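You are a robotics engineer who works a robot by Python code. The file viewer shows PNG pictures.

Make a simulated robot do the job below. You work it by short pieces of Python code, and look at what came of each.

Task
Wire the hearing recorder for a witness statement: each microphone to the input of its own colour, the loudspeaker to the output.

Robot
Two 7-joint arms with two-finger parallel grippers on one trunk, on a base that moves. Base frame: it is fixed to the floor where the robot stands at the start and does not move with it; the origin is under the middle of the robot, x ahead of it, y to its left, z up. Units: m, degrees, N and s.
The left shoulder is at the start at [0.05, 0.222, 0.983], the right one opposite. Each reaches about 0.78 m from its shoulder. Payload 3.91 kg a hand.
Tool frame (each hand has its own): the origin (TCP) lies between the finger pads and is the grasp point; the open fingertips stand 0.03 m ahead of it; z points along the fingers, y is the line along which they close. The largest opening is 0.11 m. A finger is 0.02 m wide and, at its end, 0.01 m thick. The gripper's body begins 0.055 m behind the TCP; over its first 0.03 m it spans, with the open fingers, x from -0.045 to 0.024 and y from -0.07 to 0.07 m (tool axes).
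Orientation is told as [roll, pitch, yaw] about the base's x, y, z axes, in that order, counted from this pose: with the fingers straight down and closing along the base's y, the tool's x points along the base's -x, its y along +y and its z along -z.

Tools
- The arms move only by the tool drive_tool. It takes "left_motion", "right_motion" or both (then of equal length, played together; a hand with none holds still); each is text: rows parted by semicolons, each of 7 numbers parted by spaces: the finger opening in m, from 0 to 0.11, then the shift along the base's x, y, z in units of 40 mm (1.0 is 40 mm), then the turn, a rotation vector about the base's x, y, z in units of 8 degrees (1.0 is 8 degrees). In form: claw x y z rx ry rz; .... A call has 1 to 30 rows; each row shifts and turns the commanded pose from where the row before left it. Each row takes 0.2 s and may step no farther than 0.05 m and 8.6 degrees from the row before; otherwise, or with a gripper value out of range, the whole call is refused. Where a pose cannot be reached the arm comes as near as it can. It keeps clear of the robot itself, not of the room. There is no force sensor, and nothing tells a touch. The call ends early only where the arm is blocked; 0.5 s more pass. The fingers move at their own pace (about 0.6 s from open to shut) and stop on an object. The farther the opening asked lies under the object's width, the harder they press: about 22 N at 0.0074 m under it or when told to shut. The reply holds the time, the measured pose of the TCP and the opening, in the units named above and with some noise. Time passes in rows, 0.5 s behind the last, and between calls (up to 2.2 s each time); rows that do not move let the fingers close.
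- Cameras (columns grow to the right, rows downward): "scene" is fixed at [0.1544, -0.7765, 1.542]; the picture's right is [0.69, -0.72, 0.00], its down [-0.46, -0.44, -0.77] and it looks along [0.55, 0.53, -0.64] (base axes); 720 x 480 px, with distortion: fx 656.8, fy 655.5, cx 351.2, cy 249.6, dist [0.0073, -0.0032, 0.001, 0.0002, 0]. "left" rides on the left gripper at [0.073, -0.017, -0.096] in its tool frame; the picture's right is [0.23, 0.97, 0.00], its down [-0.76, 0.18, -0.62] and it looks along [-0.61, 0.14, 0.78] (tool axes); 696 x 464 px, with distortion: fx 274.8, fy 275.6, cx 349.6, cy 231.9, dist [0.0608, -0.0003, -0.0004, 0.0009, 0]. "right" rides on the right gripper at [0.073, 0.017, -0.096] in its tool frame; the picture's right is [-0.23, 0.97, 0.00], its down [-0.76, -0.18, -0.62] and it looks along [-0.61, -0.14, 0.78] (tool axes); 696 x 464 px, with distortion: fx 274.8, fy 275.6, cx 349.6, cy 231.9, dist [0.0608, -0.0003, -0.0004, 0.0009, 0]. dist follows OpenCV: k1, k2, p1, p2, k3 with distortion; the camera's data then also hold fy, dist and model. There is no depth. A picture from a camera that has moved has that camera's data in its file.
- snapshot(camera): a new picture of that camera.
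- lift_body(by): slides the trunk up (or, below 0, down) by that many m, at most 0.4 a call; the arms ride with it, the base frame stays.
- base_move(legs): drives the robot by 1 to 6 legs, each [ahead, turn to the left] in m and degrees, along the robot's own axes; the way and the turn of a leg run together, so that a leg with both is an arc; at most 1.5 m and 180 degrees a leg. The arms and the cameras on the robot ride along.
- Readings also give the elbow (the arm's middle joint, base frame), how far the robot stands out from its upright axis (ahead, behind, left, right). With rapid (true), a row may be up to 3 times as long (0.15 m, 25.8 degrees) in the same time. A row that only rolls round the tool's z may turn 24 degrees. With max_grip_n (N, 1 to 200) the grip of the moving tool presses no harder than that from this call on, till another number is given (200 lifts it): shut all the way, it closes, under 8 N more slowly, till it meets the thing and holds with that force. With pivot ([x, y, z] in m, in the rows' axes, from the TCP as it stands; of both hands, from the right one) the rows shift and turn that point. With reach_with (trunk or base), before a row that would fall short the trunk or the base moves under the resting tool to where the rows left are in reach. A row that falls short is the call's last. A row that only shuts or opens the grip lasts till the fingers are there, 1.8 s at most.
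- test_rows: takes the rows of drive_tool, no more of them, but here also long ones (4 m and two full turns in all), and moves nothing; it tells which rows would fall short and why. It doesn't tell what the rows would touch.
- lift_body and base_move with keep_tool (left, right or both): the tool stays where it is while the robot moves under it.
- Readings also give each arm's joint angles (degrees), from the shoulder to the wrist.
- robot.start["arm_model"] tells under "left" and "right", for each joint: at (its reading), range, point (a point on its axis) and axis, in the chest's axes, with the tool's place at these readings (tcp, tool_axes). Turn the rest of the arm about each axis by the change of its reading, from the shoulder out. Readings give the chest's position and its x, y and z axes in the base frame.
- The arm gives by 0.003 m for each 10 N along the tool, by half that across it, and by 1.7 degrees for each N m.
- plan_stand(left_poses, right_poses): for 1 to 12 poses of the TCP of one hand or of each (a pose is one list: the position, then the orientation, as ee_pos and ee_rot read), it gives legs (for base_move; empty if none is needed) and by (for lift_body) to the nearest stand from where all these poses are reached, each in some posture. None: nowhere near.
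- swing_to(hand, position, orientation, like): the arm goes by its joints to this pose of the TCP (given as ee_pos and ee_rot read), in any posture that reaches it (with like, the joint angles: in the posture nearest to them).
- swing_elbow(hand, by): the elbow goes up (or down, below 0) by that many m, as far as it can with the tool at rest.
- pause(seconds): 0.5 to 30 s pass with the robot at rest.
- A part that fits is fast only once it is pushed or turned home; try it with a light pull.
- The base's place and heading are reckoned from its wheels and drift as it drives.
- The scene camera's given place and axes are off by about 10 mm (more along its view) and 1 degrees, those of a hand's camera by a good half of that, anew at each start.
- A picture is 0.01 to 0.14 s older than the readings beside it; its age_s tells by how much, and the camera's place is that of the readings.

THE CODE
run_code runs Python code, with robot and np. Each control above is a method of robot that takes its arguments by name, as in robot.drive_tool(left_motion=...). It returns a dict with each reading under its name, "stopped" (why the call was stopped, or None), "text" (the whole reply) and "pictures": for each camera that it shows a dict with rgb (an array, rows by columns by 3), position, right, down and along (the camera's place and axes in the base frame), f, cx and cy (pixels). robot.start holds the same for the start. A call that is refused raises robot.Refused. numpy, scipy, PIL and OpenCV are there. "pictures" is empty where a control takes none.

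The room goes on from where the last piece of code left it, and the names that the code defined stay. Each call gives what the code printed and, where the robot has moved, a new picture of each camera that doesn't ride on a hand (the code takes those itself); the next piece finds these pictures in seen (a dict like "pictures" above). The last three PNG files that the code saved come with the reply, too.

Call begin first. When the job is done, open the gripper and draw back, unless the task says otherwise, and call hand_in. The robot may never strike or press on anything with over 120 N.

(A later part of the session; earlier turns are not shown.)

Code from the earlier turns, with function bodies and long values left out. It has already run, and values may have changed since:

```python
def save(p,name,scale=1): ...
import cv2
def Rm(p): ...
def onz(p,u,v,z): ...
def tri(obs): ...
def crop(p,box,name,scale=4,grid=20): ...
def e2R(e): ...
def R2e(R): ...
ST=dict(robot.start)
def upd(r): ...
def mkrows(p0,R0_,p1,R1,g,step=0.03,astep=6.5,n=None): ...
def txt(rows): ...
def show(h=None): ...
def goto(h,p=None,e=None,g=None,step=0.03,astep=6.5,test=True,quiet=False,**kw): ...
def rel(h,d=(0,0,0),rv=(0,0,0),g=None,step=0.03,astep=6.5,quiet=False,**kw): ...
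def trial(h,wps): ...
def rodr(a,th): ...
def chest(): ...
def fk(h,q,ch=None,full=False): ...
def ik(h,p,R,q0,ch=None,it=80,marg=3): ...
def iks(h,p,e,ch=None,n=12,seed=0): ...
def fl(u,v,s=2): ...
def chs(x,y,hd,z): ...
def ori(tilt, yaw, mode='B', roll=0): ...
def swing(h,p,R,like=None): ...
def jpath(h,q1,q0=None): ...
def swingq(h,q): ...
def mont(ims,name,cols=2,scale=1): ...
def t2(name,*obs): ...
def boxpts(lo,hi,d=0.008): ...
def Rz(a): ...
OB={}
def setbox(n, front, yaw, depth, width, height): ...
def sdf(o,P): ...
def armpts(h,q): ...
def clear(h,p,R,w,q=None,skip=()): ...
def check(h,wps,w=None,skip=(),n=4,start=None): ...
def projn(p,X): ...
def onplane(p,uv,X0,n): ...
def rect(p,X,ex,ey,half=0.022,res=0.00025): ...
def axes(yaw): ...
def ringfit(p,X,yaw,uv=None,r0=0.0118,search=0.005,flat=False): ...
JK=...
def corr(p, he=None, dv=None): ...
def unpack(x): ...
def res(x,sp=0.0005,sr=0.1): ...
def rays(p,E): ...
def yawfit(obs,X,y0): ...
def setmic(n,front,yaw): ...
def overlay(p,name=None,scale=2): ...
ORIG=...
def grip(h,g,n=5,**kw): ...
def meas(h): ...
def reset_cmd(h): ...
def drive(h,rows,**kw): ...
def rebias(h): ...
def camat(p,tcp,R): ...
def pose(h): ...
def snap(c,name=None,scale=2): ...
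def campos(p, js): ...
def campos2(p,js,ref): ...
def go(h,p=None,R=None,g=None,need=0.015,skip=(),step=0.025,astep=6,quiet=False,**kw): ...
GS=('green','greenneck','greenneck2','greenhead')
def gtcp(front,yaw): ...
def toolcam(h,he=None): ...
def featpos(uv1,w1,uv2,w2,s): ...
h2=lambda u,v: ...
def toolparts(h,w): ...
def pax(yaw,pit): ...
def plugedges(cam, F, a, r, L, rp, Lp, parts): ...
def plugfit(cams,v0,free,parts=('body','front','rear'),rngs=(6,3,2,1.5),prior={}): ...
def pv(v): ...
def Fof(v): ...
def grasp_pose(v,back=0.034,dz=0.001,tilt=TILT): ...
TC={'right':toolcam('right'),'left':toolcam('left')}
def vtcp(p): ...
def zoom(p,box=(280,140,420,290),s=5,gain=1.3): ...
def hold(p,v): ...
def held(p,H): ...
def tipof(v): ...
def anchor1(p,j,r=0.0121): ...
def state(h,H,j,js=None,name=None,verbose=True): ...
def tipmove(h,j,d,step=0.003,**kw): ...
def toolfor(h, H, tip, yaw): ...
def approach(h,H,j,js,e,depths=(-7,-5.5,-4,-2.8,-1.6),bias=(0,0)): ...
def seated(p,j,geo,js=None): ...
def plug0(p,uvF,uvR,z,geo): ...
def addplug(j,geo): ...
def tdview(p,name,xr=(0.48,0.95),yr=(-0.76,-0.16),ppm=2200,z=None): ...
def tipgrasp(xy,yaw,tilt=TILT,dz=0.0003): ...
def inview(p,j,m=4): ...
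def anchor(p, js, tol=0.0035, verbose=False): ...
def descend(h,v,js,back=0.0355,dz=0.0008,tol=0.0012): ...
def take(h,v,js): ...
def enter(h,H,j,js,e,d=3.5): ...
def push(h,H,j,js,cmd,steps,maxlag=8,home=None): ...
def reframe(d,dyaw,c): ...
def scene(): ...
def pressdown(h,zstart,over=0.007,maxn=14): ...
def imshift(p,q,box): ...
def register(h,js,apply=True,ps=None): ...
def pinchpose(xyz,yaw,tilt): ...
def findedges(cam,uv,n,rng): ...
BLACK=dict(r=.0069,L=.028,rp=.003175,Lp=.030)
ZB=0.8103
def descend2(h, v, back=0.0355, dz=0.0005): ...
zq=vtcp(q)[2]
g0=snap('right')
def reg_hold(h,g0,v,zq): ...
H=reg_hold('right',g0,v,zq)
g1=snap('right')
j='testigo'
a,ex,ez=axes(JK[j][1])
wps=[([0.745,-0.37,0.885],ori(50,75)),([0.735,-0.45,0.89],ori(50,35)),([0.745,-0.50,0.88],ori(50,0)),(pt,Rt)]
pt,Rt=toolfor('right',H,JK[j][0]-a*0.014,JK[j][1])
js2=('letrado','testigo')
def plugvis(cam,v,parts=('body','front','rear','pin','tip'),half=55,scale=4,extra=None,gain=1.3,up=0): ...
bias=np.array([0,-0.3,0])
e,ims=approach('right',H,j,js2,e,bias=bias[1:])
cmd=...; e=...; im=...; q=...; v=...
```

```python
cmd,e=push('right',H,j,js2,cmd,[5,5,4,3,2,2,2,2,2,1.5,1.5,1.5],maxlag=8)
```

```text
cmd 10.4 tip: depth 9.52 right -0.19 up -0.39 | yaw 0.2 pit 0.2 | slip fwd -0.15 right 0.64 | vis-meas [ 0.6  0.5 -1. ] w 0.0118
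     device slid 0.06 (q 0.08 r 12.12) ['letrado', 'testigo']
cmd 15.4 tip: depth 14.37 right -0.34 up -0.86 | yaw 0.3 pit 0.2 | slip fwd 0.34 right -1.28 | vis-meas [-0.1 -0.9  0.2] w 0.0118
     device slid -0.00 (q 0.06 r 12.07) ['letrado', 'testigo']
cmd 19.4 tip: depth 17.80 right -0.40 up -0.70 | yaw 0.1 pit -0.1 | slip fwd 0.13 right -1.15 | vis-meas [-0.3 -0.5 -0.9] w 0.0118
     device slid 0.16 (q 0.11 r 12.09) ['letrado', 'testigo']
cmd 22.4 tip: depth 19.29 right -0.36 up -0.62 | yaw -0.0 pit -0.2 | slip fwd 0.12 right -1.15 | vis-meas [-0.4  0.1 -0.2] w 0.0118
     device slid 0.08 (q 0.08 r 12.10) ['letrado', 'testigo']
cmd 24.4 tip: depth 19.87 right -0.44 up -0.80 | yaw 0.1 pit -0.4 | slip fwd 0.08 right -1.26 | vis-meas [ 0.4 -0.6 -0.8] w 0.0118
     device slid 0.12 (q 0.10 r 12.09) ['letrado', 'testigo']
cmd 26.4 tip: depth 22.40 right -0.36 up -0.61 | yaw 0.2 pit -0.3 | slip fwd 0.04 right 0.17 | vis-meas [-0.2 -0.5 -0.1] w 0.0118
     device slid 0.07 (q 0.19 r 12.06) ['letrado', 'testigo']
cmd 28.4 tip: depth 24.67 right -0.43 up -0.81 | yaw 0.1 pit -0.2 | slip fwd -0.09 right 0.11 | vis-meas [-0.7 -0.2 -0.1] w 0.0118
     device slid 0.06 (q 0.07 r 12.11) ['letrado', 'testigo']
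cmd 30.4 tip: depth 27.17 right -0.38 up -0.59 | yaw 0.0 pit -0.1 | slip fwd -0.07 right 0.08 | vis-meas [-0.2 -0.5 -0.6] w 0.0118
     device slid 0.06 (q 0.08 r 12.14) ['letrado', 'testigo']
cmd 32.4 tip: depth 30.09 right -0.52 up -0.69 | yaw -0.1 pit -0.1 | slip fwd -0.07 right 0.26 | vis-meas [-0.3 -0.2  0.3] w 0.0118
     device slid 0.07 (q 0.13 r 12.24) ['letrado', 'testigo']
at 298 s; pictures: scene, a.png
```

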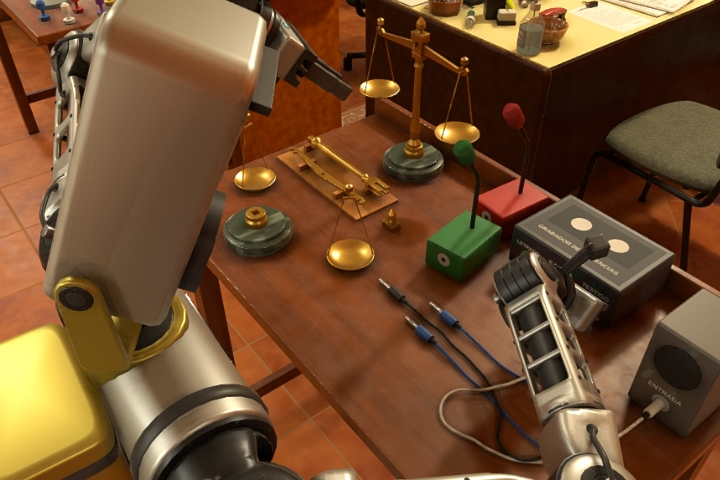

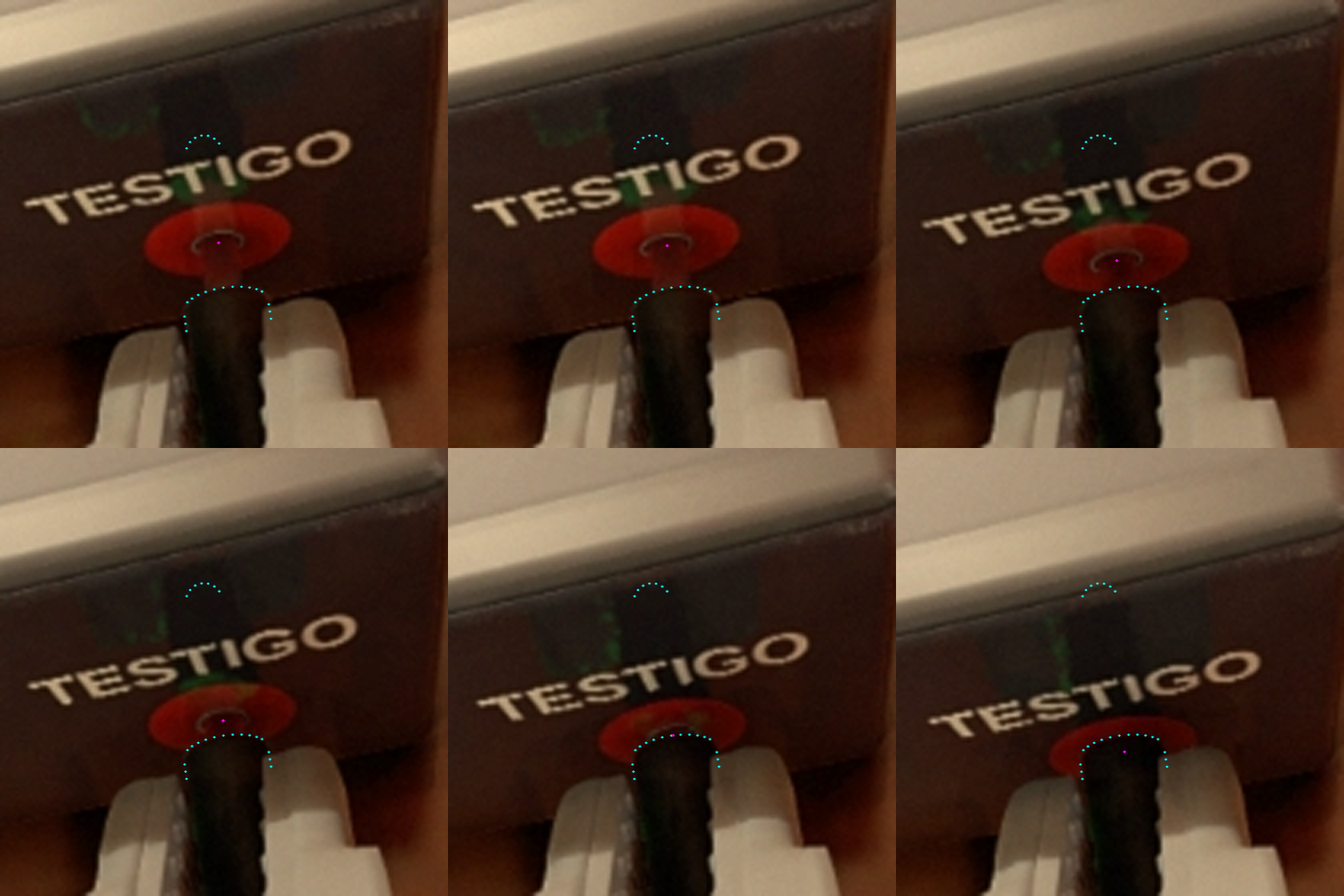

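```python
def finish(h,H,j,js,cmd,extra=2.5):
    tipmove(h,j,(extra,0,0),step=0.0012);cmd+=extra;print('cmd %.1f'%cmd,end=' ');e,v,q,im=state(h,H,j,js);home=e[0]
    for d in(home-cmd,-2,2):
        tipmove(h,j,(d,0,0),step=0.0012);cmd+=d;print('cmd %.1f'%cmd,end=' ');e,v,q,im=state(h,H,j,js)
    return e,home
e,home=finish('right',H,j,js2,cmd)
if abs(e[0]-home)<0.4:
    grip('right',0.03,3);rel('right',-a*0.012+[0,0,0.028],step=0.008);addplug(j,BLACK)
    go('right',[0.78,-0.49,0.93],ori(48,-5));go('right',[0.68,-0.46,1.02],ori(35,0),g=0.11,need=0.03)
    p=snap('right');tdview(p,'a.png');
```

```text
cmd 34.9 tip: depth 31.16 right -0.60 up -2.20 | yaw -0.1 pit -0.3 | slip fwd -0.07 right 0.29 | vis-meas [ 1.6 -0.2 -1.3] w 0.0118
cmd 31.2 tip: depth 30.65 right -0.49 up -0.85 | yaw 0.1 pit 0.0 | slip fwd -0.06 right 0.29 | vis-meas [ 0.7 -0.8 -0.5] w 0.0118
cmd 29.2 tip: depth 30.55 right -0.52 up -0.72 | yaw 0.0 pit 0.1 | slip fwd -0.06 right 0.31 | vis-meas [-0.  -0.5  0. ] w 0.0118
cmd 31.2 tip: depth 30.52 right -0.48 up -0.68 | yaw 0.0 pit 0.0 | slip fwd -0.07 right 0.31 | vis-meas [-0.  -0.6  0. ] w 0.0118
at 301 s; pictures: scene
```

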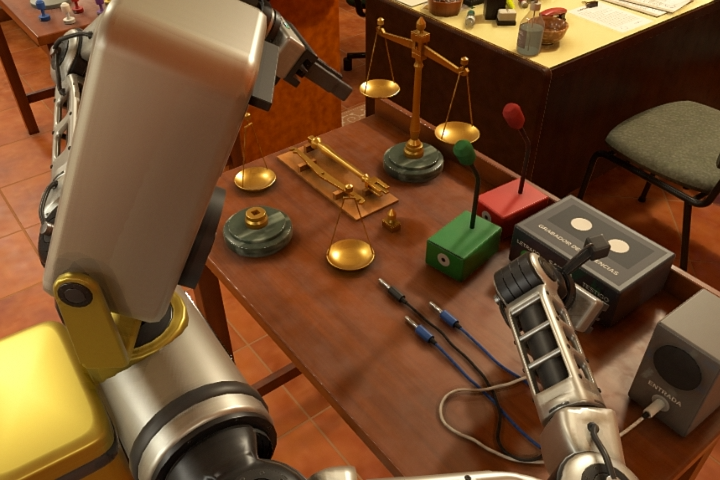

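```python
grip('right',0.03,3);rel('right',-a*0.012+[0,0,0.028],step=0.008);addplug(j,BLACK)
go('right',[0.78,-0.49,0.93],ori(48,-5));p1=snap('right','b.png');go('right',[0.68,-0.46,1.02],ori(35,0),g=0.11,need=0.03)
p=snap('right');tdview(p,'a.png');
```

```text
grip right 0.0302 [0.8612, -0.5145, 0.852] [0.0, 50.1, 172.6]
right [0.8487, -0.5142, 0.8811] [0.0, 50.1, 172.6] w 0.0302 J [80.0, 29.5, -79.2, 93.3, -142.5, 71.4, 64.3] elb [0.5119, -0.7092, 0.9729]
 chk right finger/plug_testigo 27, finger/rec 30, finger/plug_salida 42, body/spk 58 | q [92, 35, -85, 109, -131, 78, 72] marg 24 err 0.0000
  at [ 0.7792 -0.4899  0.929 ] dp [-0.8  0.1 -1. ] [-0.2 -0.4 -0.2] w 0.0302 J [84, 33, -75, 110, -136, 84, 68] elbz 0.9927 chz 1.0179
 chk right finger/spk 80, finger/green 107, finger/plug_salida 109, finger/plug_testigo 110 | q [110, 35, -80, 116, -99, 91, 71] marg 24 err 0.0000
  at [ 0.6806 -0.4598  1.0211] dp [0.6 0.2 1.1] [0.1 0.1 0.2] w 0.11 J [100, 32, -68, 116, -104, 100, 69] elbz 1.0693 chz 1.0174
at 306 s; pictures: scene, b.png, a.png
```

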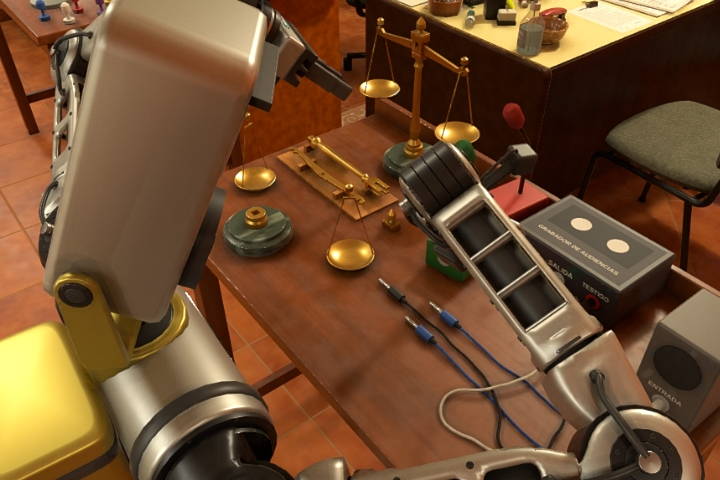

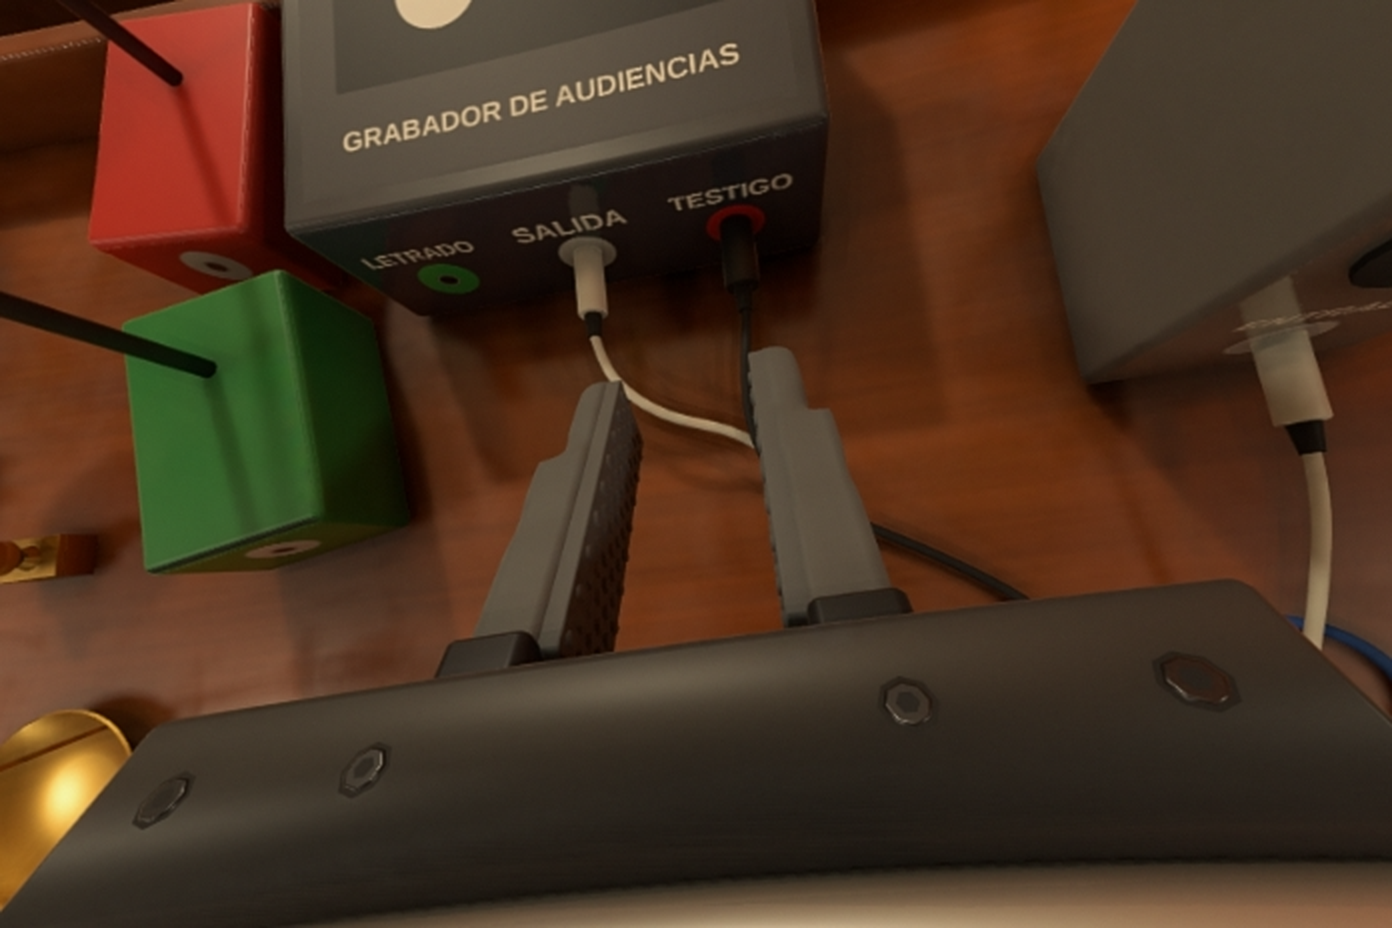

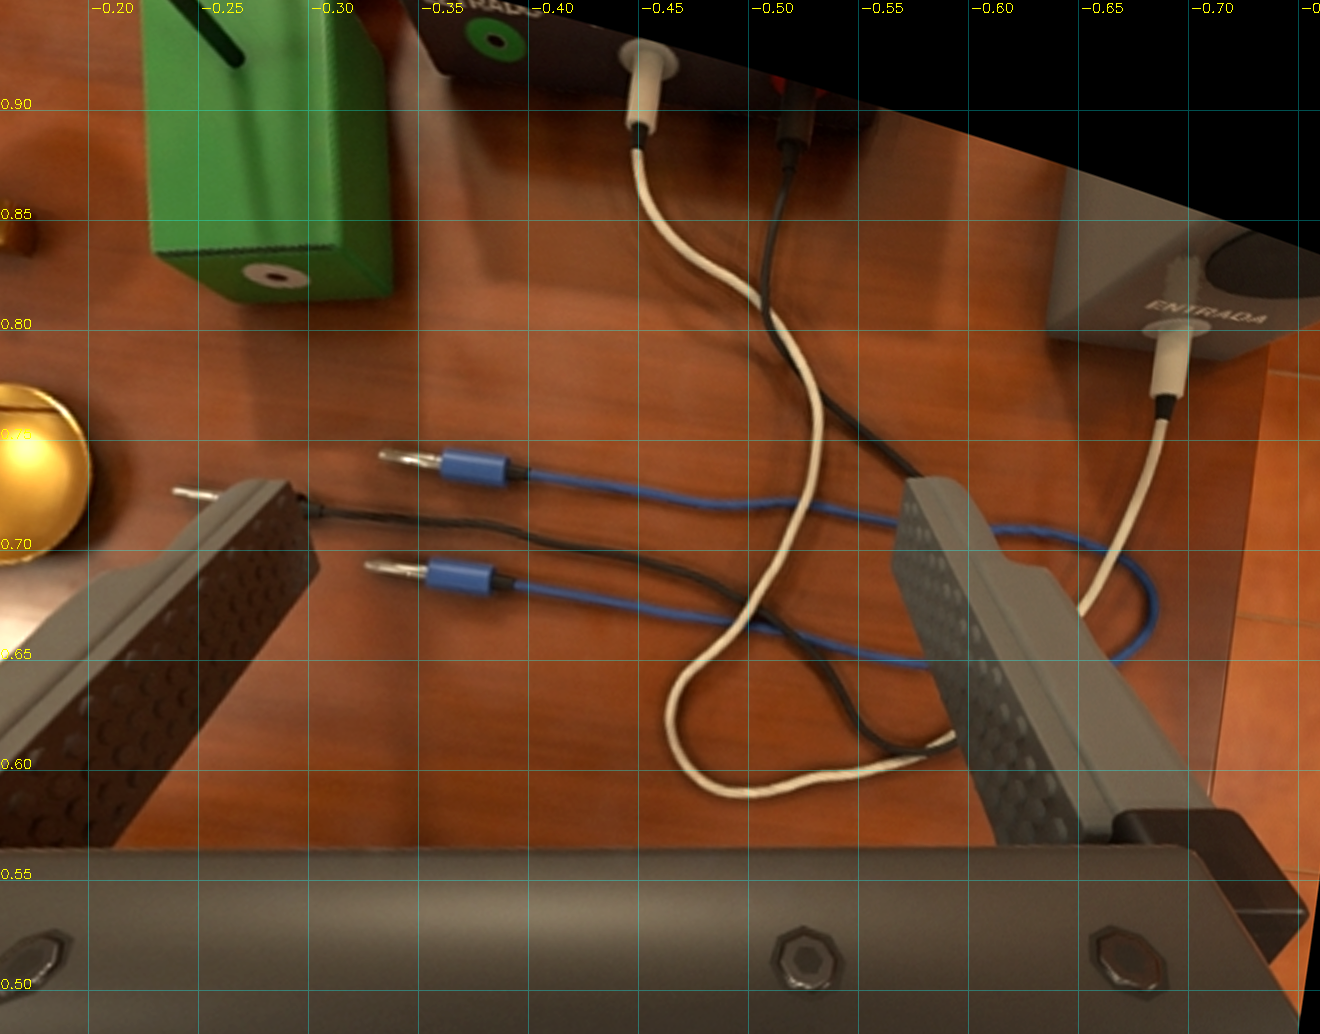

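```python
BLUE=dict(r=.007,L=.028,rp=.003175,Lp=.030)
UN=plugfit([p],dict(x=.6905,y=-.357,z=ZB,yaw=83,pit=0,**BLUE),['x','y','yaw'],parts=('body','front'));print(pv(UN))
UF=plugfit([p],dict(x=.740,y=-.363,z=ZB,yaw=82,pit=0,**BLUE),['x','y','yaw'],parts=('body','front'));print(pv(UF))
BN=dict(x=.724,y=-.268,z=ZB,yaw=83,pit=0,**BLACK)
def pick(h,v,open_=0.028,hover=0.045,need=0.012):
    pg,Rg=grasp_pose(v,back=0.0355)
    go(h,pg+[0,0,hover],Rg,need=need,quiet=True)
    p=snap(h);w=plugfit([p],v,['x','y'],parts=('body','front'),rngs=(7,4,2,1.5));print('hover',pv(w))
    if w['rms']>.5 or np.linalg.norm(Fof(w)-Fof(v))>.007: save(plugvis(p,w,half=80),'b.png');raise RuntimeError('fit')
    pg,Rg=grasp_pose(w,back=0.0355);go(h,pg+[0,0,0.015],Rg,need=min(need,.008),step=0.015,quiet=True)
    w,q=descend2(h,w);zq=vtcp(q)[2]
    grip(h,0.02,2);grip(h,0.0,6);g0=snap(h)
    if not 0.0105<ST[h+'_width']<0.0145: raise RuntimeError('width')
    return reg_hold(h,g0,w,zq),g0
def place(h,H,F,yaw,lift=0.028):
    tip=np.array([F[0],F[1],ZB])+axes(yaw)[0]*H['geo']['Lp']
    rel(h,(0,0,lift),step=0.01,quiet=True)
    pt,Rt=toolfor(h,H,tip+[0,0,lift],yaw);go(h,pt,Rt,step=0.015,quiet=True)
    go(h,pt-[0,0,lift-0.006],Rt,need=0.002,step=0.01,quiet=True);rel(h,(0,0,pt[2]-lift+0.0012-pose(h)[0][2]),step=0.004,quiet=True)
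    grip(h,0.028,3);rel(h,(0,0,0.04),step=0.012,quiet=True)
grip('right',0.028,4)
go('right',[0.69,-0.43,0.93],ori(45,45))
H,g0=pick('right',UN)
place('right',H,(0.588,-0.362),90)
p=snap('right','a.png')
```

```text
x=690.00 y=-357.14 z=810.30 yaw=81.76 pit=0.00 r=7.00 L=28.00 rp=3.17 Lp=30.00 rms=0.11
x=739.10 y=-363.61 z=810.30 yaw=82.20 pit=0.00 r=7.00 L=28.00 rp=3.17 Lp=30.00 rms=0.14
  grip right 0.0279 [0.6821, -0.4596, 1.0205] [-0.1, 34.9, -180.0]
 chk right finger/table 101, body/table 136, finger/green 139, body/spk 149 | q [87, 46, -77, 121, -102, 58, 22] marg 22 err 0.0000
  at [ 0.6897 -0.4286  0.93  ] dp [-0.3  1.4  0. ] [-0.1  0.4 -0.2] w 0.0279 J [78, 44, -66, 121, -104, 65, 20] elbz 0.981 chz 1.0174
 chk right finger/table 45, body/table 73, arm/table 91, finger/green 107 | q [69, 38, -67, 104, -76, 60, -36] marg 25 err 0.0000
hover x=689.05 y=-355.74 z=810.30 yaw=81.76 pit=0.00 r=7.00 L=28.00 rp=3.17 Lp=30.00 rms=0.19
 chk right finger/table 15, body/table 43, arm/table 73, finger/green 107 | q [65, 38, -68, 104, -79, 58, -38] marg 39 err 0.0000
x=689.65 y=-357.02 z=810.30 yaw=81.76 pit=0.00 r=7.00 L=28.00 rp=3.17 Lp=30.00 rms=0.28 d [  1.1  -0.9 -16.5] [-0.  -0.3 -0.3]
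x=689.75 y=-355.51 z=810.30 yaw=81.76 pit=0.00 r=7.00 L=28.00 rp=3.17 Lp=30.00 rms=0.35 d [-1.2  0.6 -3.6] [-0.1 -0.2  0.5]
x=689.10 y=-357.62 z=810.30 yaw=81.76 pit=0.00 r=7.00 L=28.00 rp=3.17 Lp=30.00 rms=0.19 d [-0.1 -0.9 -0.6] [-0.4  0.2  0.6]
  grip right 0.0205 [0.6851, -0.3911, 0.8287] [0.7, 50.3, -98.3]
  grip right 0.012 [0.6847, -0.391, 0.8287] [1.0, 50.1, -98.2]
x=688.74 y=-357.43 z=810.30 yaw=81.03 pit=0.00 r=7.00 L=28.00 rp=3.17 Lp=30.00 rms=0.19 in tool [ 0.009  -0.      0.0377] [0.6402 0.0029 0.7681]
 chk right finger/table 28, body/table 55, arm/table 81, arm/spk 129 | q [63, 49, -67, 123, -76, 59, -37] marg 21 err 0.0000
 chk right finger/table 6, body/table 33, arm/table 72, cam/table 134 | q [59, 48, -67, 122, -78, 58, -39] marg 22 err 0.0000
  grip right 0.0279 [0.5883, -0.3983, 0.8307] [0.0, 50.4, -89.7]
at 324 s; pictures: scene, a.png
```

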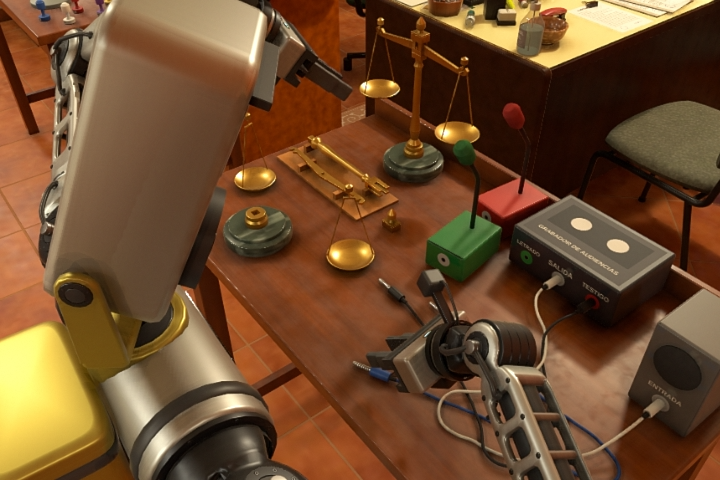

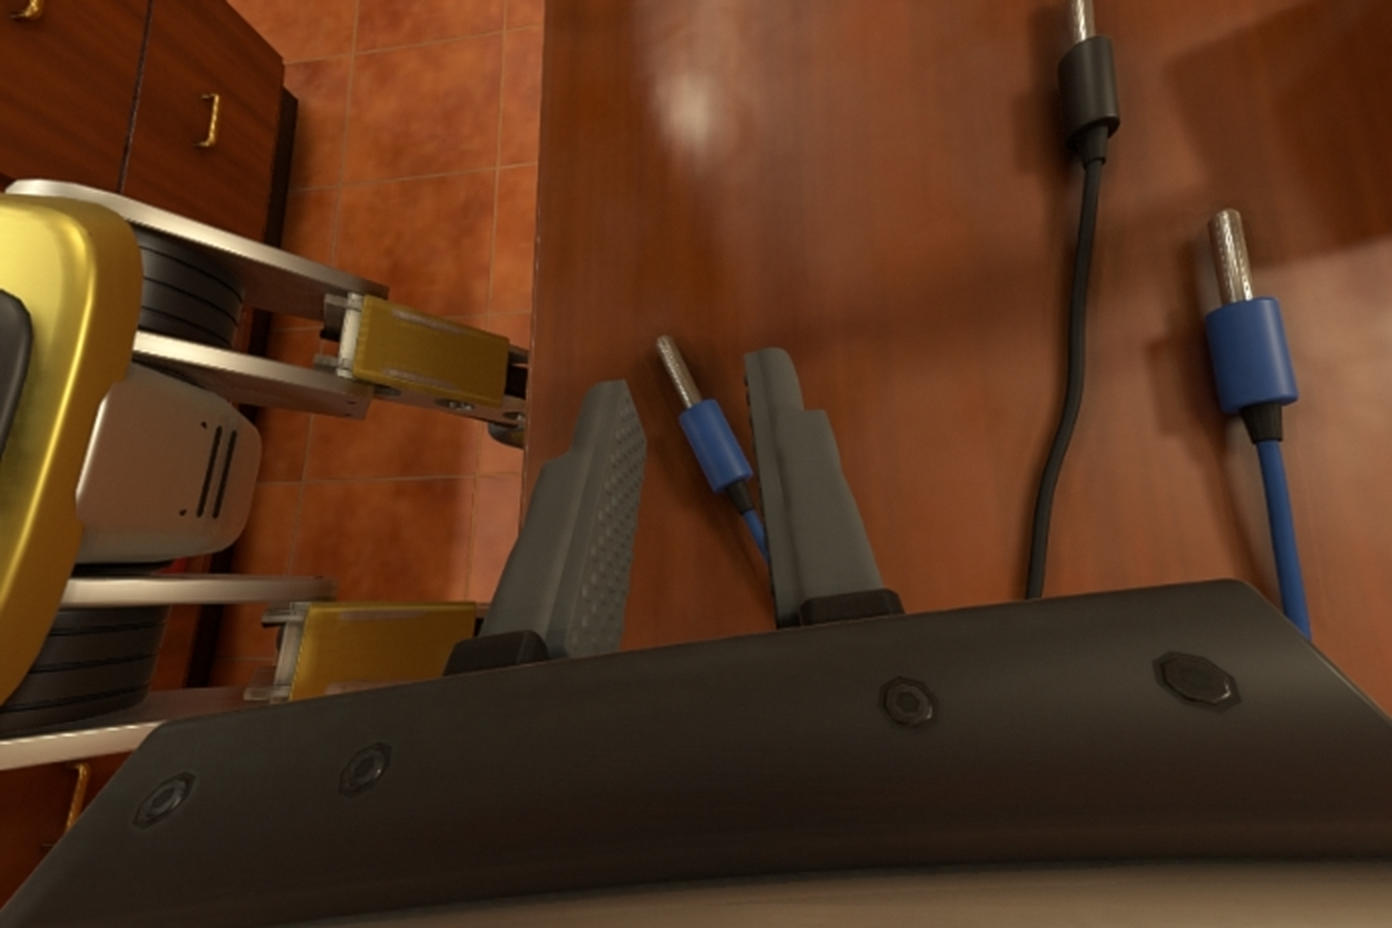

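```python
BN=plugfit([p],plug0(p,h2(1085,50),h2(1092,125),ZB,BLACK),['x','y','yaw'],parts=('body','front'));print(pv(BN))
BN.update(x=.724,y=-.268,yaw=83)
H,g0=pick('right',BN)
place('right',H,(0.672,-0.268),88)
p1=snap('right')
H,g0=pick('right',UF)
place('right',H,(0.634,-0.368),95)
go('right',[0.64,-0.42,0.98],ori(40,60),g=0.11)
p=snap('right');tdview(p,'a.png');
```

```text
x=721.50 y=-269.43 z=810.30 yaw=81.58 pit=0.00 r=6.90 L=28.00 rp=3.17 Lp=30.00 rms=0.18
 chk right finger/table 43, cam/greenhead 53, body/green 57, finger/green 65 | q [73, 21, -72, 92, -81, 58, -32] marg 24 err 0.0000
hover x=722.92 y=-270.62 z=810.30 yaw=83.00 pit=0.00 r=6.90 L=28.00 rp=3.17 Lp=30.00 rms=0.33
 chk right finger/table 15, body/table 43, body/green 44, cam/greenhead 59 | q [69, 22, -72, 92, -84, 57, -34] marg 44 err 0.0000
x=720.63 y=-269.48 z=810.30 yaw=83.00 pit=0.00 r=6.90 L=28.00 rp=3.17 Lp=30.00 rms=0.25 d [ -1.7  -0.6 -17.5] [-0.1  0.1 -0. ]
x=721.56 y=-270.83 z=810.30 yaw=83.00 pit=0.00 r=6.90 L=28.00 rp=3.17 Lp=30.00 rms=0.29 d [ 1.5 -0.2 -4.2] [ 0.1 -0.   0. ]
x=721.69 y=-270.54 z=810.30 yaw=83.00 pit=0.00 r=6.90 L=28.00 rp=3.17 Lp=30.00 rms=0.22 d [-1.  -0.8 -0.2] [ 0.3 -0.3 -0. ]
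  grip right 0.02 [0.7181, -0.3046, 0.828] [-0.4, 49.5, -97.4]
  grip right 0.0118 [0.7181, -0.3046, 0.828] [-0.4, 49.5, -97.4]
x=722.72 y=-270.37 z=810.30 yaw=82.90 pit=0.00 r=6.90 L=28.00 rp=3.17 Lp=30.00 rms=0.10 in tool [0.0099 0.0003 0.0376] [0.6481 0.0028 0.7615]
 chk right finger/table 27, body/table 56, body/green 58, arm/table 67 | q [69, 25, -72, 101, -83, 59, -32] marg 43 err 0.0000
 chk right finger/table 5, body/table 34, arm/table 55, body/green 77 | q [66, 25, -72, 100, -84, 57, -34] marg 43 err 0.0000
  grip right 0.0278 [0.6731, -0.3012, 0.8287] [-0.1, 49.7, -91.5]
 chk right finger/table 42, finger/green 64, body/table 70, arm/table 72 | q [71, 32, -66, 91, -73, 64, -44] marg 44 err 0.0000
hover x=737.94 y=-362.51 z=810.30 yaw=82.20 pit=0.00 r=7.00 L=28.00 rp=3.17 Lp=30.00 rms=0.18
 chk right finger/table 15, body/table 43, finger/green 62, body/plug_testigo 65 | q [66, 32, -66, 90, -76, 63, -46] marg 51 err 0.0000
x=737.62 y=-362.75 z=810.30 yaw=82.20 pit=0.00 r=7.00 L=28.00 rp=3.17 Lp=30.00 rms=0.24 d [  1.   -0.4 -13.9] [ 0.2  0.1 -0.1]
x=739.22 y=-363.77 z=810.30 yaw=82.20 pit=0.00 r=7.00 L=28.00 rp=3.17 Lp=30.00 rms=0.20 d [ 0.9 -0.3 -4.4] [ 0.1 -0.2  0.4]
x=738.38 y=-363.53 z=810.30 yaw=82.20 pit=0.00 r=7.00 L=28.00 rp=3.17 Lp=30.00 rms=0.23 d [-1.1 -0.1 -0.5] [ 0.1 -0.3  0.3]
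  grip right 0.02 [0.7344, -0.3979, 0.8284] [-0.4, 49.9, -98.4]
  grip right 0.0125 [0.7329, -0.3972, 0.8278] [-0.4, 49.9, -98.4]
x=739.04 y=-363.08 z=810.30 yaw=81.91 pit=0.00 r=7.00 L=28.00 rp=3.17 Lp=30.00 rms=0.07 in tool [ 0.0098 -0.0003  0.0384] [0.6435 0.003  0.7654]
 chk right finger/table 28, body/table 56, arm/table 75, arm/spk 81 | q [64, 41, -65, 107, -70, 67, -49] marg 37 err 0.0000
 chk right finger/table 6, body/table 34, arm/table 69, arm/spk 116 | q [62, 41, -67, 107, -71, 66, -52] marg 37 err 0.0000
  grip right 0.0275 [0.6401, -0.4021, 0.8286] [-0.3, 49.6, -84.9]
 chk right finger/table 59, body/table 90, arm/table 103, finger/green 121 | q [90, 45, -66, 121, -82, 70, 7] marg 23 err 0.0000
  at [ 0.6419 -0.42    0.9783] dp [ 1.9  0.  -1.7] [ 0.3  0.1 -0.2] w 0.1099 J [88, 44, -64, 121, -84, 72, 8] elbz 1.0154 chz 1.014
at 352 s; pictures: scene, a.png
```

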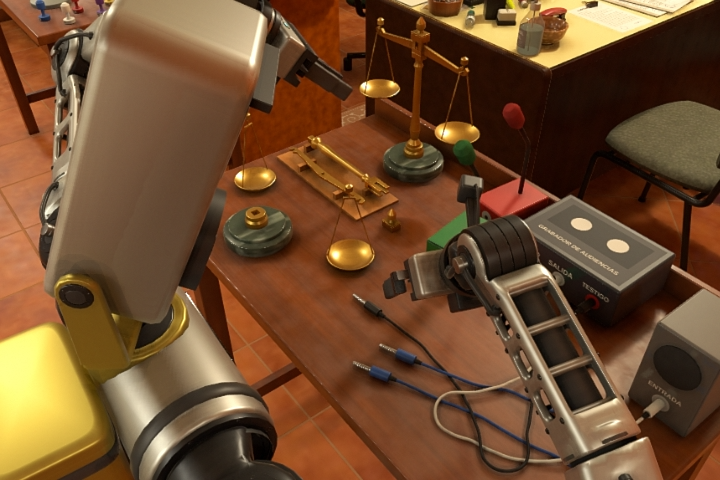

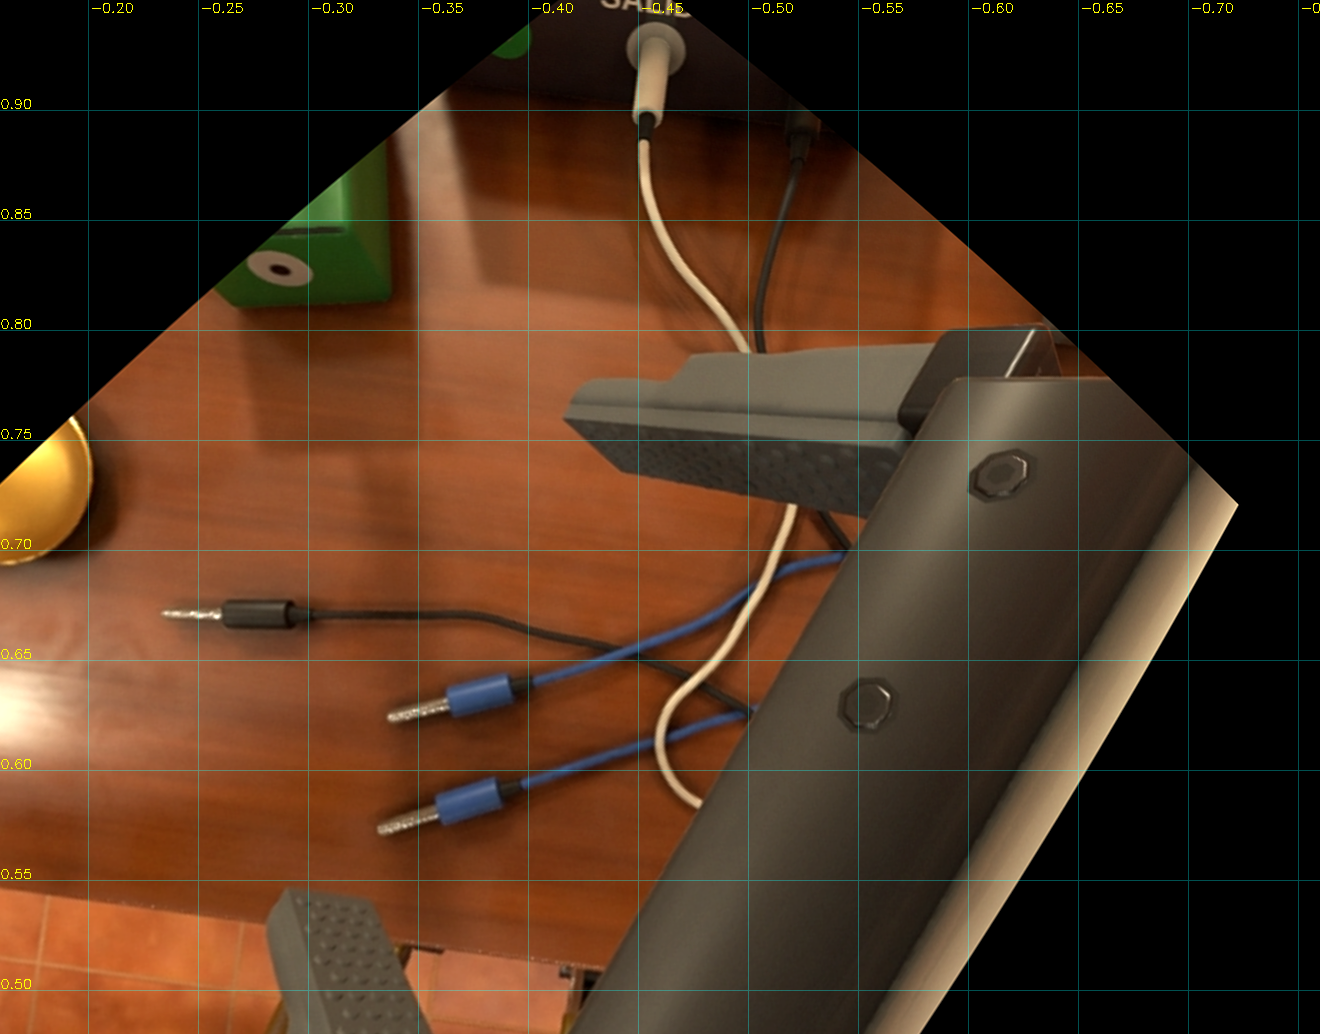

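```python
print(ORIG['green'],JK['green'])
Jg,yg=JK['green'];a=axes(yg)[0];zG=0.8415;off=0.020
pgm=np.array([*(Jg+a*off)[:2],zG])
Fg=ORIG['green'][0][:2]+[-0.042,0.0065];yF=-2
path=[(gtcp((0.775,-0.318),1),ori(54,1)),(gtcp((0.735,-0.36),-1),ori(54,-1)),(gtcp((Fg[0]+.001,-0.42),yF),ori(54,yF)),(gtcp(Fg,yF),ori(54,yF))]
pre=[([0.72,-0.38,0.93],ori(48,15)),(pgm-a*.06+[0,0,.035],ori(54,yg)),(pgm,ori(54,yg))]
check('right',pre,w=0.098,n=6)
check('right',pre+path+[(path[-1][0]+[-.045,0,.025],ori(52,yF))],w=0.098,skip=GS,n=6)
```

```text
[array([ 0.7708, -0.4658,  0.8358]), np.float64(-0.7544936649122986)] [array([ 0.8149, -0.3013,  0.8356]), np.float64(1.9455063350877013)]
 chk right finger/green 11, finger/table 15, cam/greenhead 19, body/green 31, cam/greenneck2 35, body/table 37 | q [94, -1, -106, 82, -141, 64, 91] marg 21 err 0.0000
 chk right finger/table 15, body/table 37, body/hanger 43, body/pan 44, finger/hanger 47, finger/rec 48 | q [99, 35, -106, 128, -144, 77, 97] marg 14 err 0.0000
at 352 s; pictures: none, as the robot has not moved
```

```python
grip('right',0.098,2)
go('right',*pre[0]);go('right',*pre[1],need=0.008)
p=snap('right');f=ringfit(p,*JK['green']);print(onz(p,*f['uv'],.8356)-Jg)
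go('right',pgm-a*.02+[0,0,.012],pre[2][1],need=0.006,step=0.012);go('right',*pre[2],need=0.006,step=0.008)
grip('right',0.08,2);grip('right',0.0,6)
G0=snap('right');zG=pose('right')[0][2]
for wp in path[:2]: go('right',*wp,skip=GS,need=0.005,step=0.007)
p=snap('right');mont([G0,p],'a.png')
```

```text
grip right 0.0975 [0.6408, -0.4199, 0.9791] [-0.2, 40.2, -120.4]
 chk right finger/green 102, finger/table 102, cam/greenhead 115, finger/hanger 125 | q [92, 27, -83, 119, -129, 77, 70] marg 21 err 0.0000
  at [ 0.7214 -0.3794  0.9309] dp [1.4 0.6 0.9] [-0.1  0.1  0.1] w 0.0975 J [86, 26, -77, 119, -131, 81, 66] elbz 1.0034 chz 1.014
 chk right finger/green 19, body/hanger 44, finger/hanger 48, finger/table 50 | q [93, 4, -98, 98, -143, 78, 91] marg 21 err 0.0000
  at [ 0.7738 -0.3043  0.8762] dp [-1.2 -1.7 -0.3] [-0.1 -0.2  0.1] w 0.0975 J [80, 5, -87, 99, -153, 84, 81] elbz 0.9717 chz 1.0223
[-0.0006  0.0001  0.    ]
 chk right finger/green 10, cam/greenhead 26, finger/table 27, body/hanger 43 | q [87, 2, -98, 87, -147, 72, 86] marg 14 err 0.0000
  at [ 0.8133 -0.3002  0.853 ] dp [-1.6  1.1 -0.5] [0.2 0.2 0.2] w 0.0975 J [79, 2, -87, 88, -153, 77, 78] elbz 0.9617 chz 1.0143
 chk right finger/green 11, finger/table 15, cam/greenhead 19, body/green 31 | q [84, 1, -95, 82, -149, 70, 82] marg 13 err 0.0000
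  at [ 0.837  -0.3003  0.8418] dp [2.1 0.3 0.3] [-0.2 -0.1  0. ] w 0.0975 J [78, 1, -88, 81, -154, 72, 76] elbz 0.9536 chz 1.0143
  grip right 0.0798 [0.8366, -0.3003, 0.8417] [0.3, 54.1, -178.0]
  grip right 0.075 [0.8353, -0.3008, 0.8416] [0.0, 54.1, -177.9]
 chk right finger/table 15, body/table 37, body/pan 45, body/hanger 48 | q [87, 6, -98, 95, -149, 75, 89] marg 12 err 0.0000
  at [ 0.7972 -0.316   0.8406] dp [ 2.2  1.7 -0.9] [-0.   0.1  0.1] w 0.075 J [80, 6, -92, 94, -153, 78, 83] elbz 0.9681 chz 1.0182
 chk right finger/table 14, body/table 36, body/pan 61, body/hanger 66 | q [90, 14, -102, 109, -149, 79, 97] marg 12 err 0.0000
  at [ 0.7553 -0.3614  0.842 ] dp [ 0.3 -1.1  0.5] [0.  0.1 0.3] w 0.0751 J [80, 15, -92, 108, -155, 84, 87] elbz 0.9634 chz 1.0181
at 365 s; pictures: scene, a.png
```

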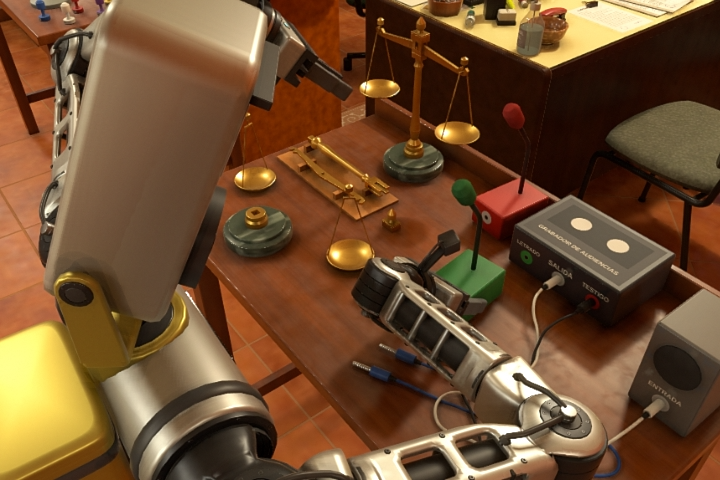

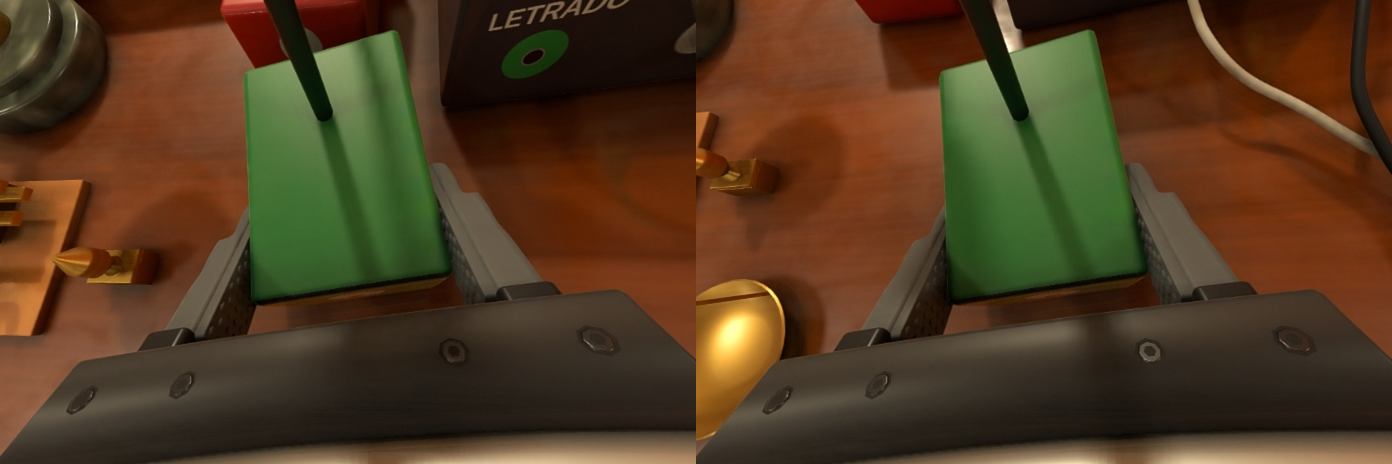

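```python
ims=[]
for yy in(-0.41,-0.435,Fg[1]):
    go('right',gtcp((Fg[0],yy),yF),ori(54,yF),skip=GS,need=0.005,step=0.005);ims.append(snap('right'))
mont(ims,'a.png')
s_=scene();crop(s_,(470,230,660,400),'b.png',6)
```

```text
chk right finger/table 15, body/table 37, finger/plug_salida 78, finger/plug_testigo 88 | q [87, 24, -99, 115, -152, 79, 93] marg 10 err 0.0000
  at [ 0.7462 -0.4064  0.8412] dp [-2.6  4.3 -0.4] [ 0.   0.1 -0. ] w 0.075 J [81, 24, -93, 115, -154, 83, 88] elbz 0.9671 chz 1.0131
 chk right finger/table 15, body/table 37, finger/plug_testigo 76, finger/plug_salida 81 | q [85, 29, -97, 117, -153, 78, 89] marg 11 err 0.0000
  at [ 0.7483 -0.4378  0.841 ] dp [-0.5 -2.1 -0.6] [-0.1  0.  -0.1] w 0.0751 J [81, 30, -92, 117, -154, 80, 86] elbz 0.9711 chz 1.013
 chk right finger/table 15, body/table 37, finger/plug_testigo 70, finger/plug_salida 81 | q [84, 34, -95, 118, -153, 76, 86] marg 10 err 0.0000
  at [ 0.7491 -0.4557  0.8416] dp [0.3 4.2 0. ] [-0.  -0.1 -0. ] w 0.0751 J [81, 34, -92, 118, -154, 77, 84] elbz 0.9691 chz 1.013
at 371 s; pictures: scene, a.png, b.png
```

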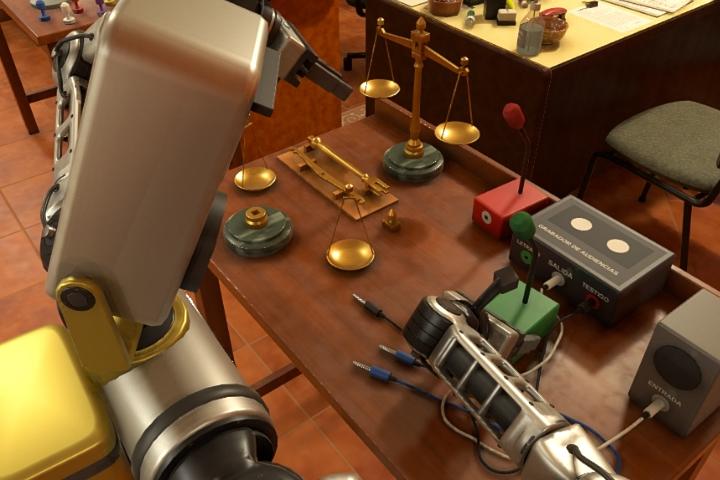

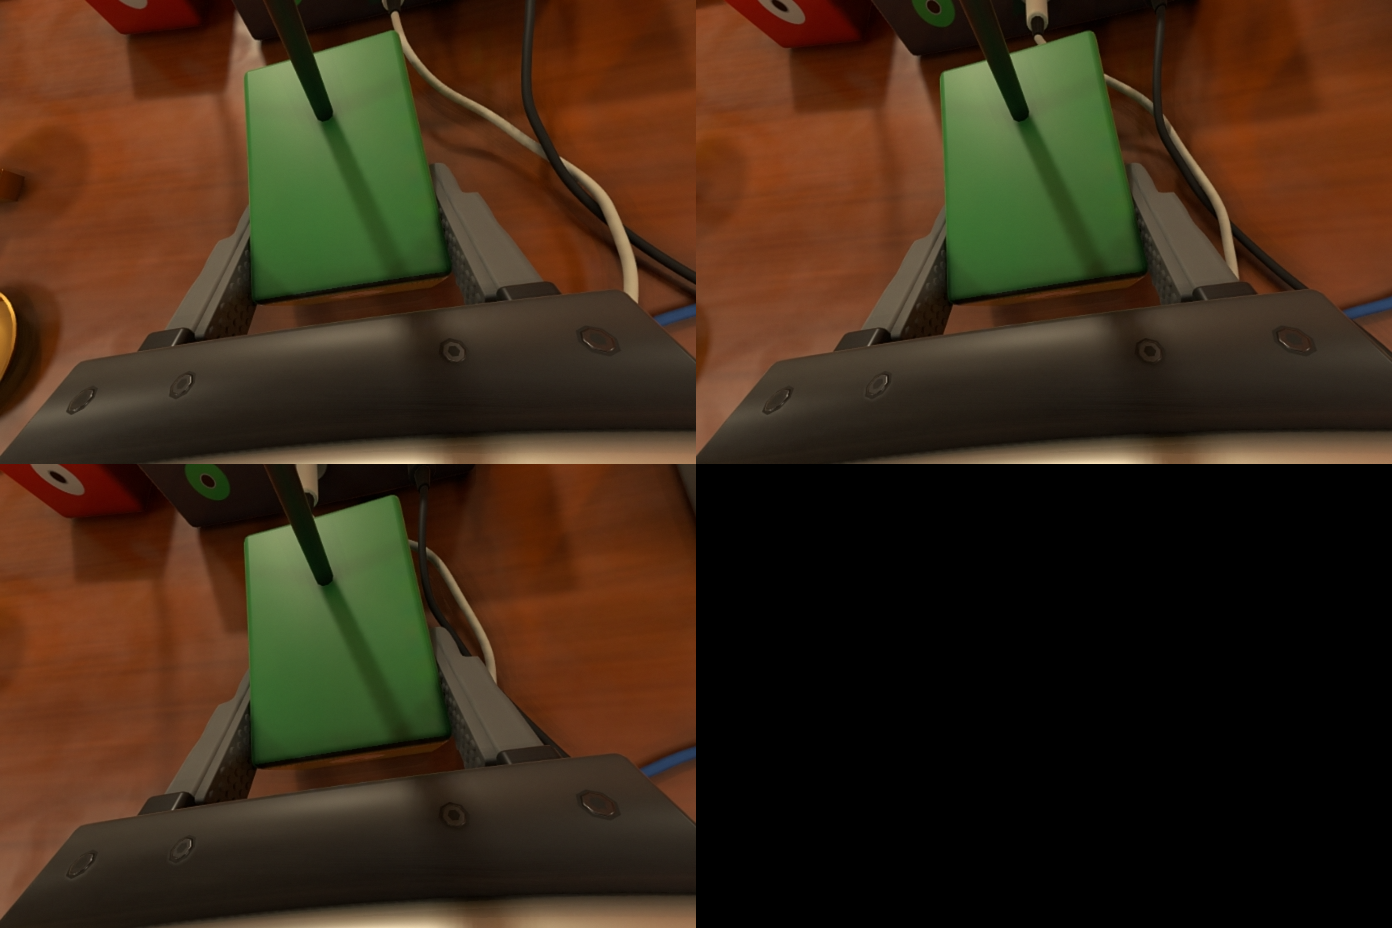

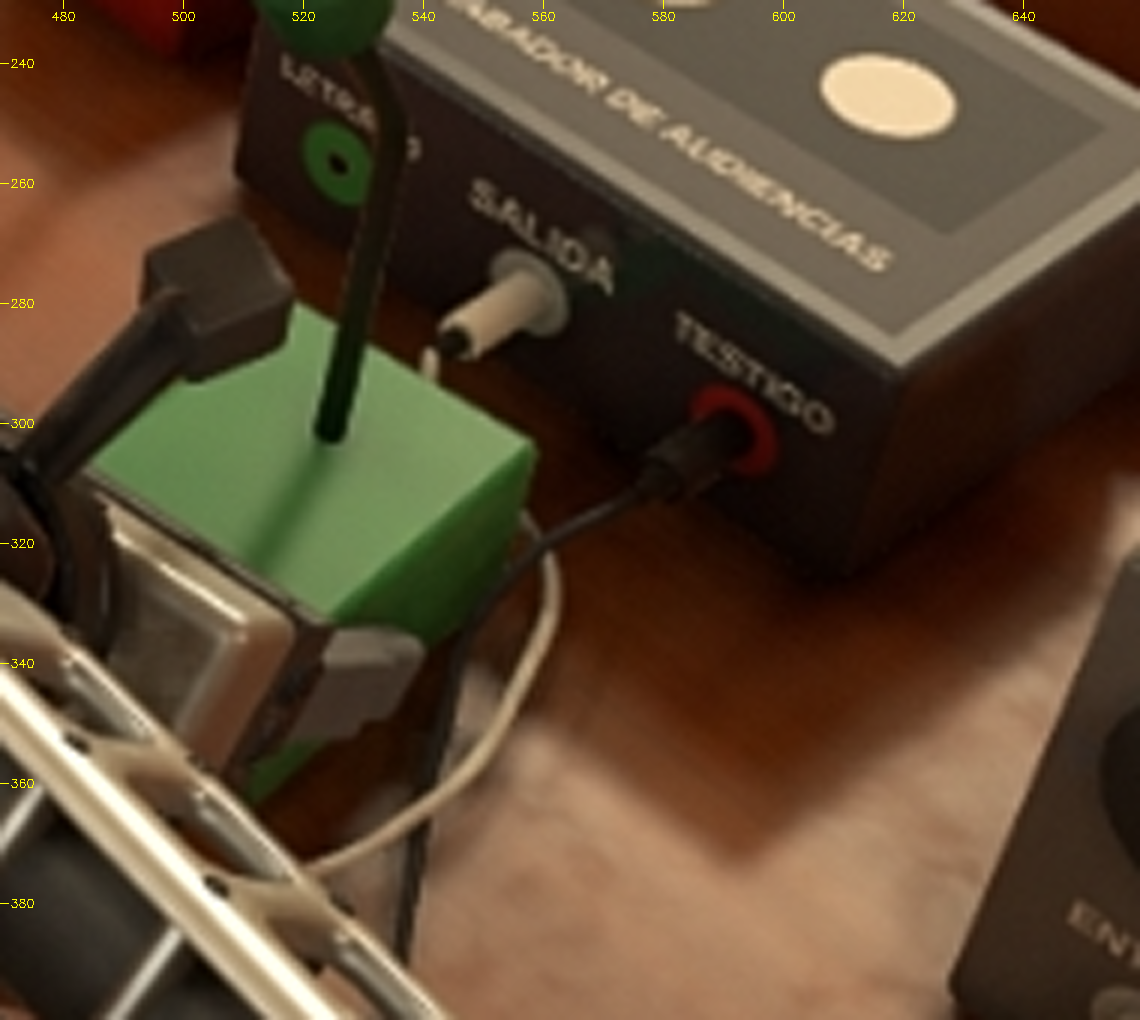

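```python
grip('right',0.092,3)
pp,RR=pose('right');Fn=pp[:2]-axes(yF)[0][:2]*0.021
def setgreen(X,y):
    JK['green']=[np.array([X[0],X[1],0.8356]),y];setmic('green',X,y);OB['green']=(*OB['green'][:3],np.array([.055,.0375,.0255]))
setgreen(Fn,yF)
go('right',pp+[-0.035,0.001,0.025],ori(51,yF),need=0.005,step=0.012)
go('right',[0.675,-0.452,0.89],ori(46,yF),need=0.005,step=0.015)
p=snap('right','a.png')
f=ringfit(p,*JK['green'],search=.008);X=onz(p,*f['uv'],.8356);f=ringfit(p,X,yF);X=onz(p,*f['uv'],.8356);yy=yawfit([(p,f['E'])],X,yF);print(X,yy,f['r'],f['q'])
setgreen(X,yy)
def cen(X,y): return X[:2]+axes(y)[0][:2]*.055
print('shift',np.linalg.norm(cen(X,yy)-cen(*ORIG['green'])))
```

```text
grip right 0.0918 [0.7511, -0.4611, 0.8466] [0.0, 54.2, 177.1]
 chk right finger/green 8, cam/greenhead 13, finger/table 28, cam/greenneck2 39 | q [88, 36, -93, 125, -144, 81, 86] marg 14 err 0.0000
  at [ 0.7136 -0.46    0.8681] dp [-2.5  0.1 -3.5] [-0.3 -0.3  0.5] w 0.0918 J [84, 36, -90, 126, -147, 83, 84] elbz 0.9864 chz 1.0168
 chk right finger/green 10, cam/greenhead 33, finger/table 48, cam/greenneck2 65 | q [92, 36, -91, 132, -135, 88, 88] marg 12 err 0.0000
  at [ 0.6742 -0.455   0.8907] dp [-0.8 -3.   0.7] [0.1 0.3 0.1] w 0.0918 J [87, 36, -85, 132, -136, 90, 85] elbz 1.0062 chz 1.0168
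[ 0.7279 -0.4582  0.8356] -1.97781037456848 0.012121897455031026 0.15020627249908003
shift 0.0434085347146675
at 374 s; pictures: scene, a.png
```

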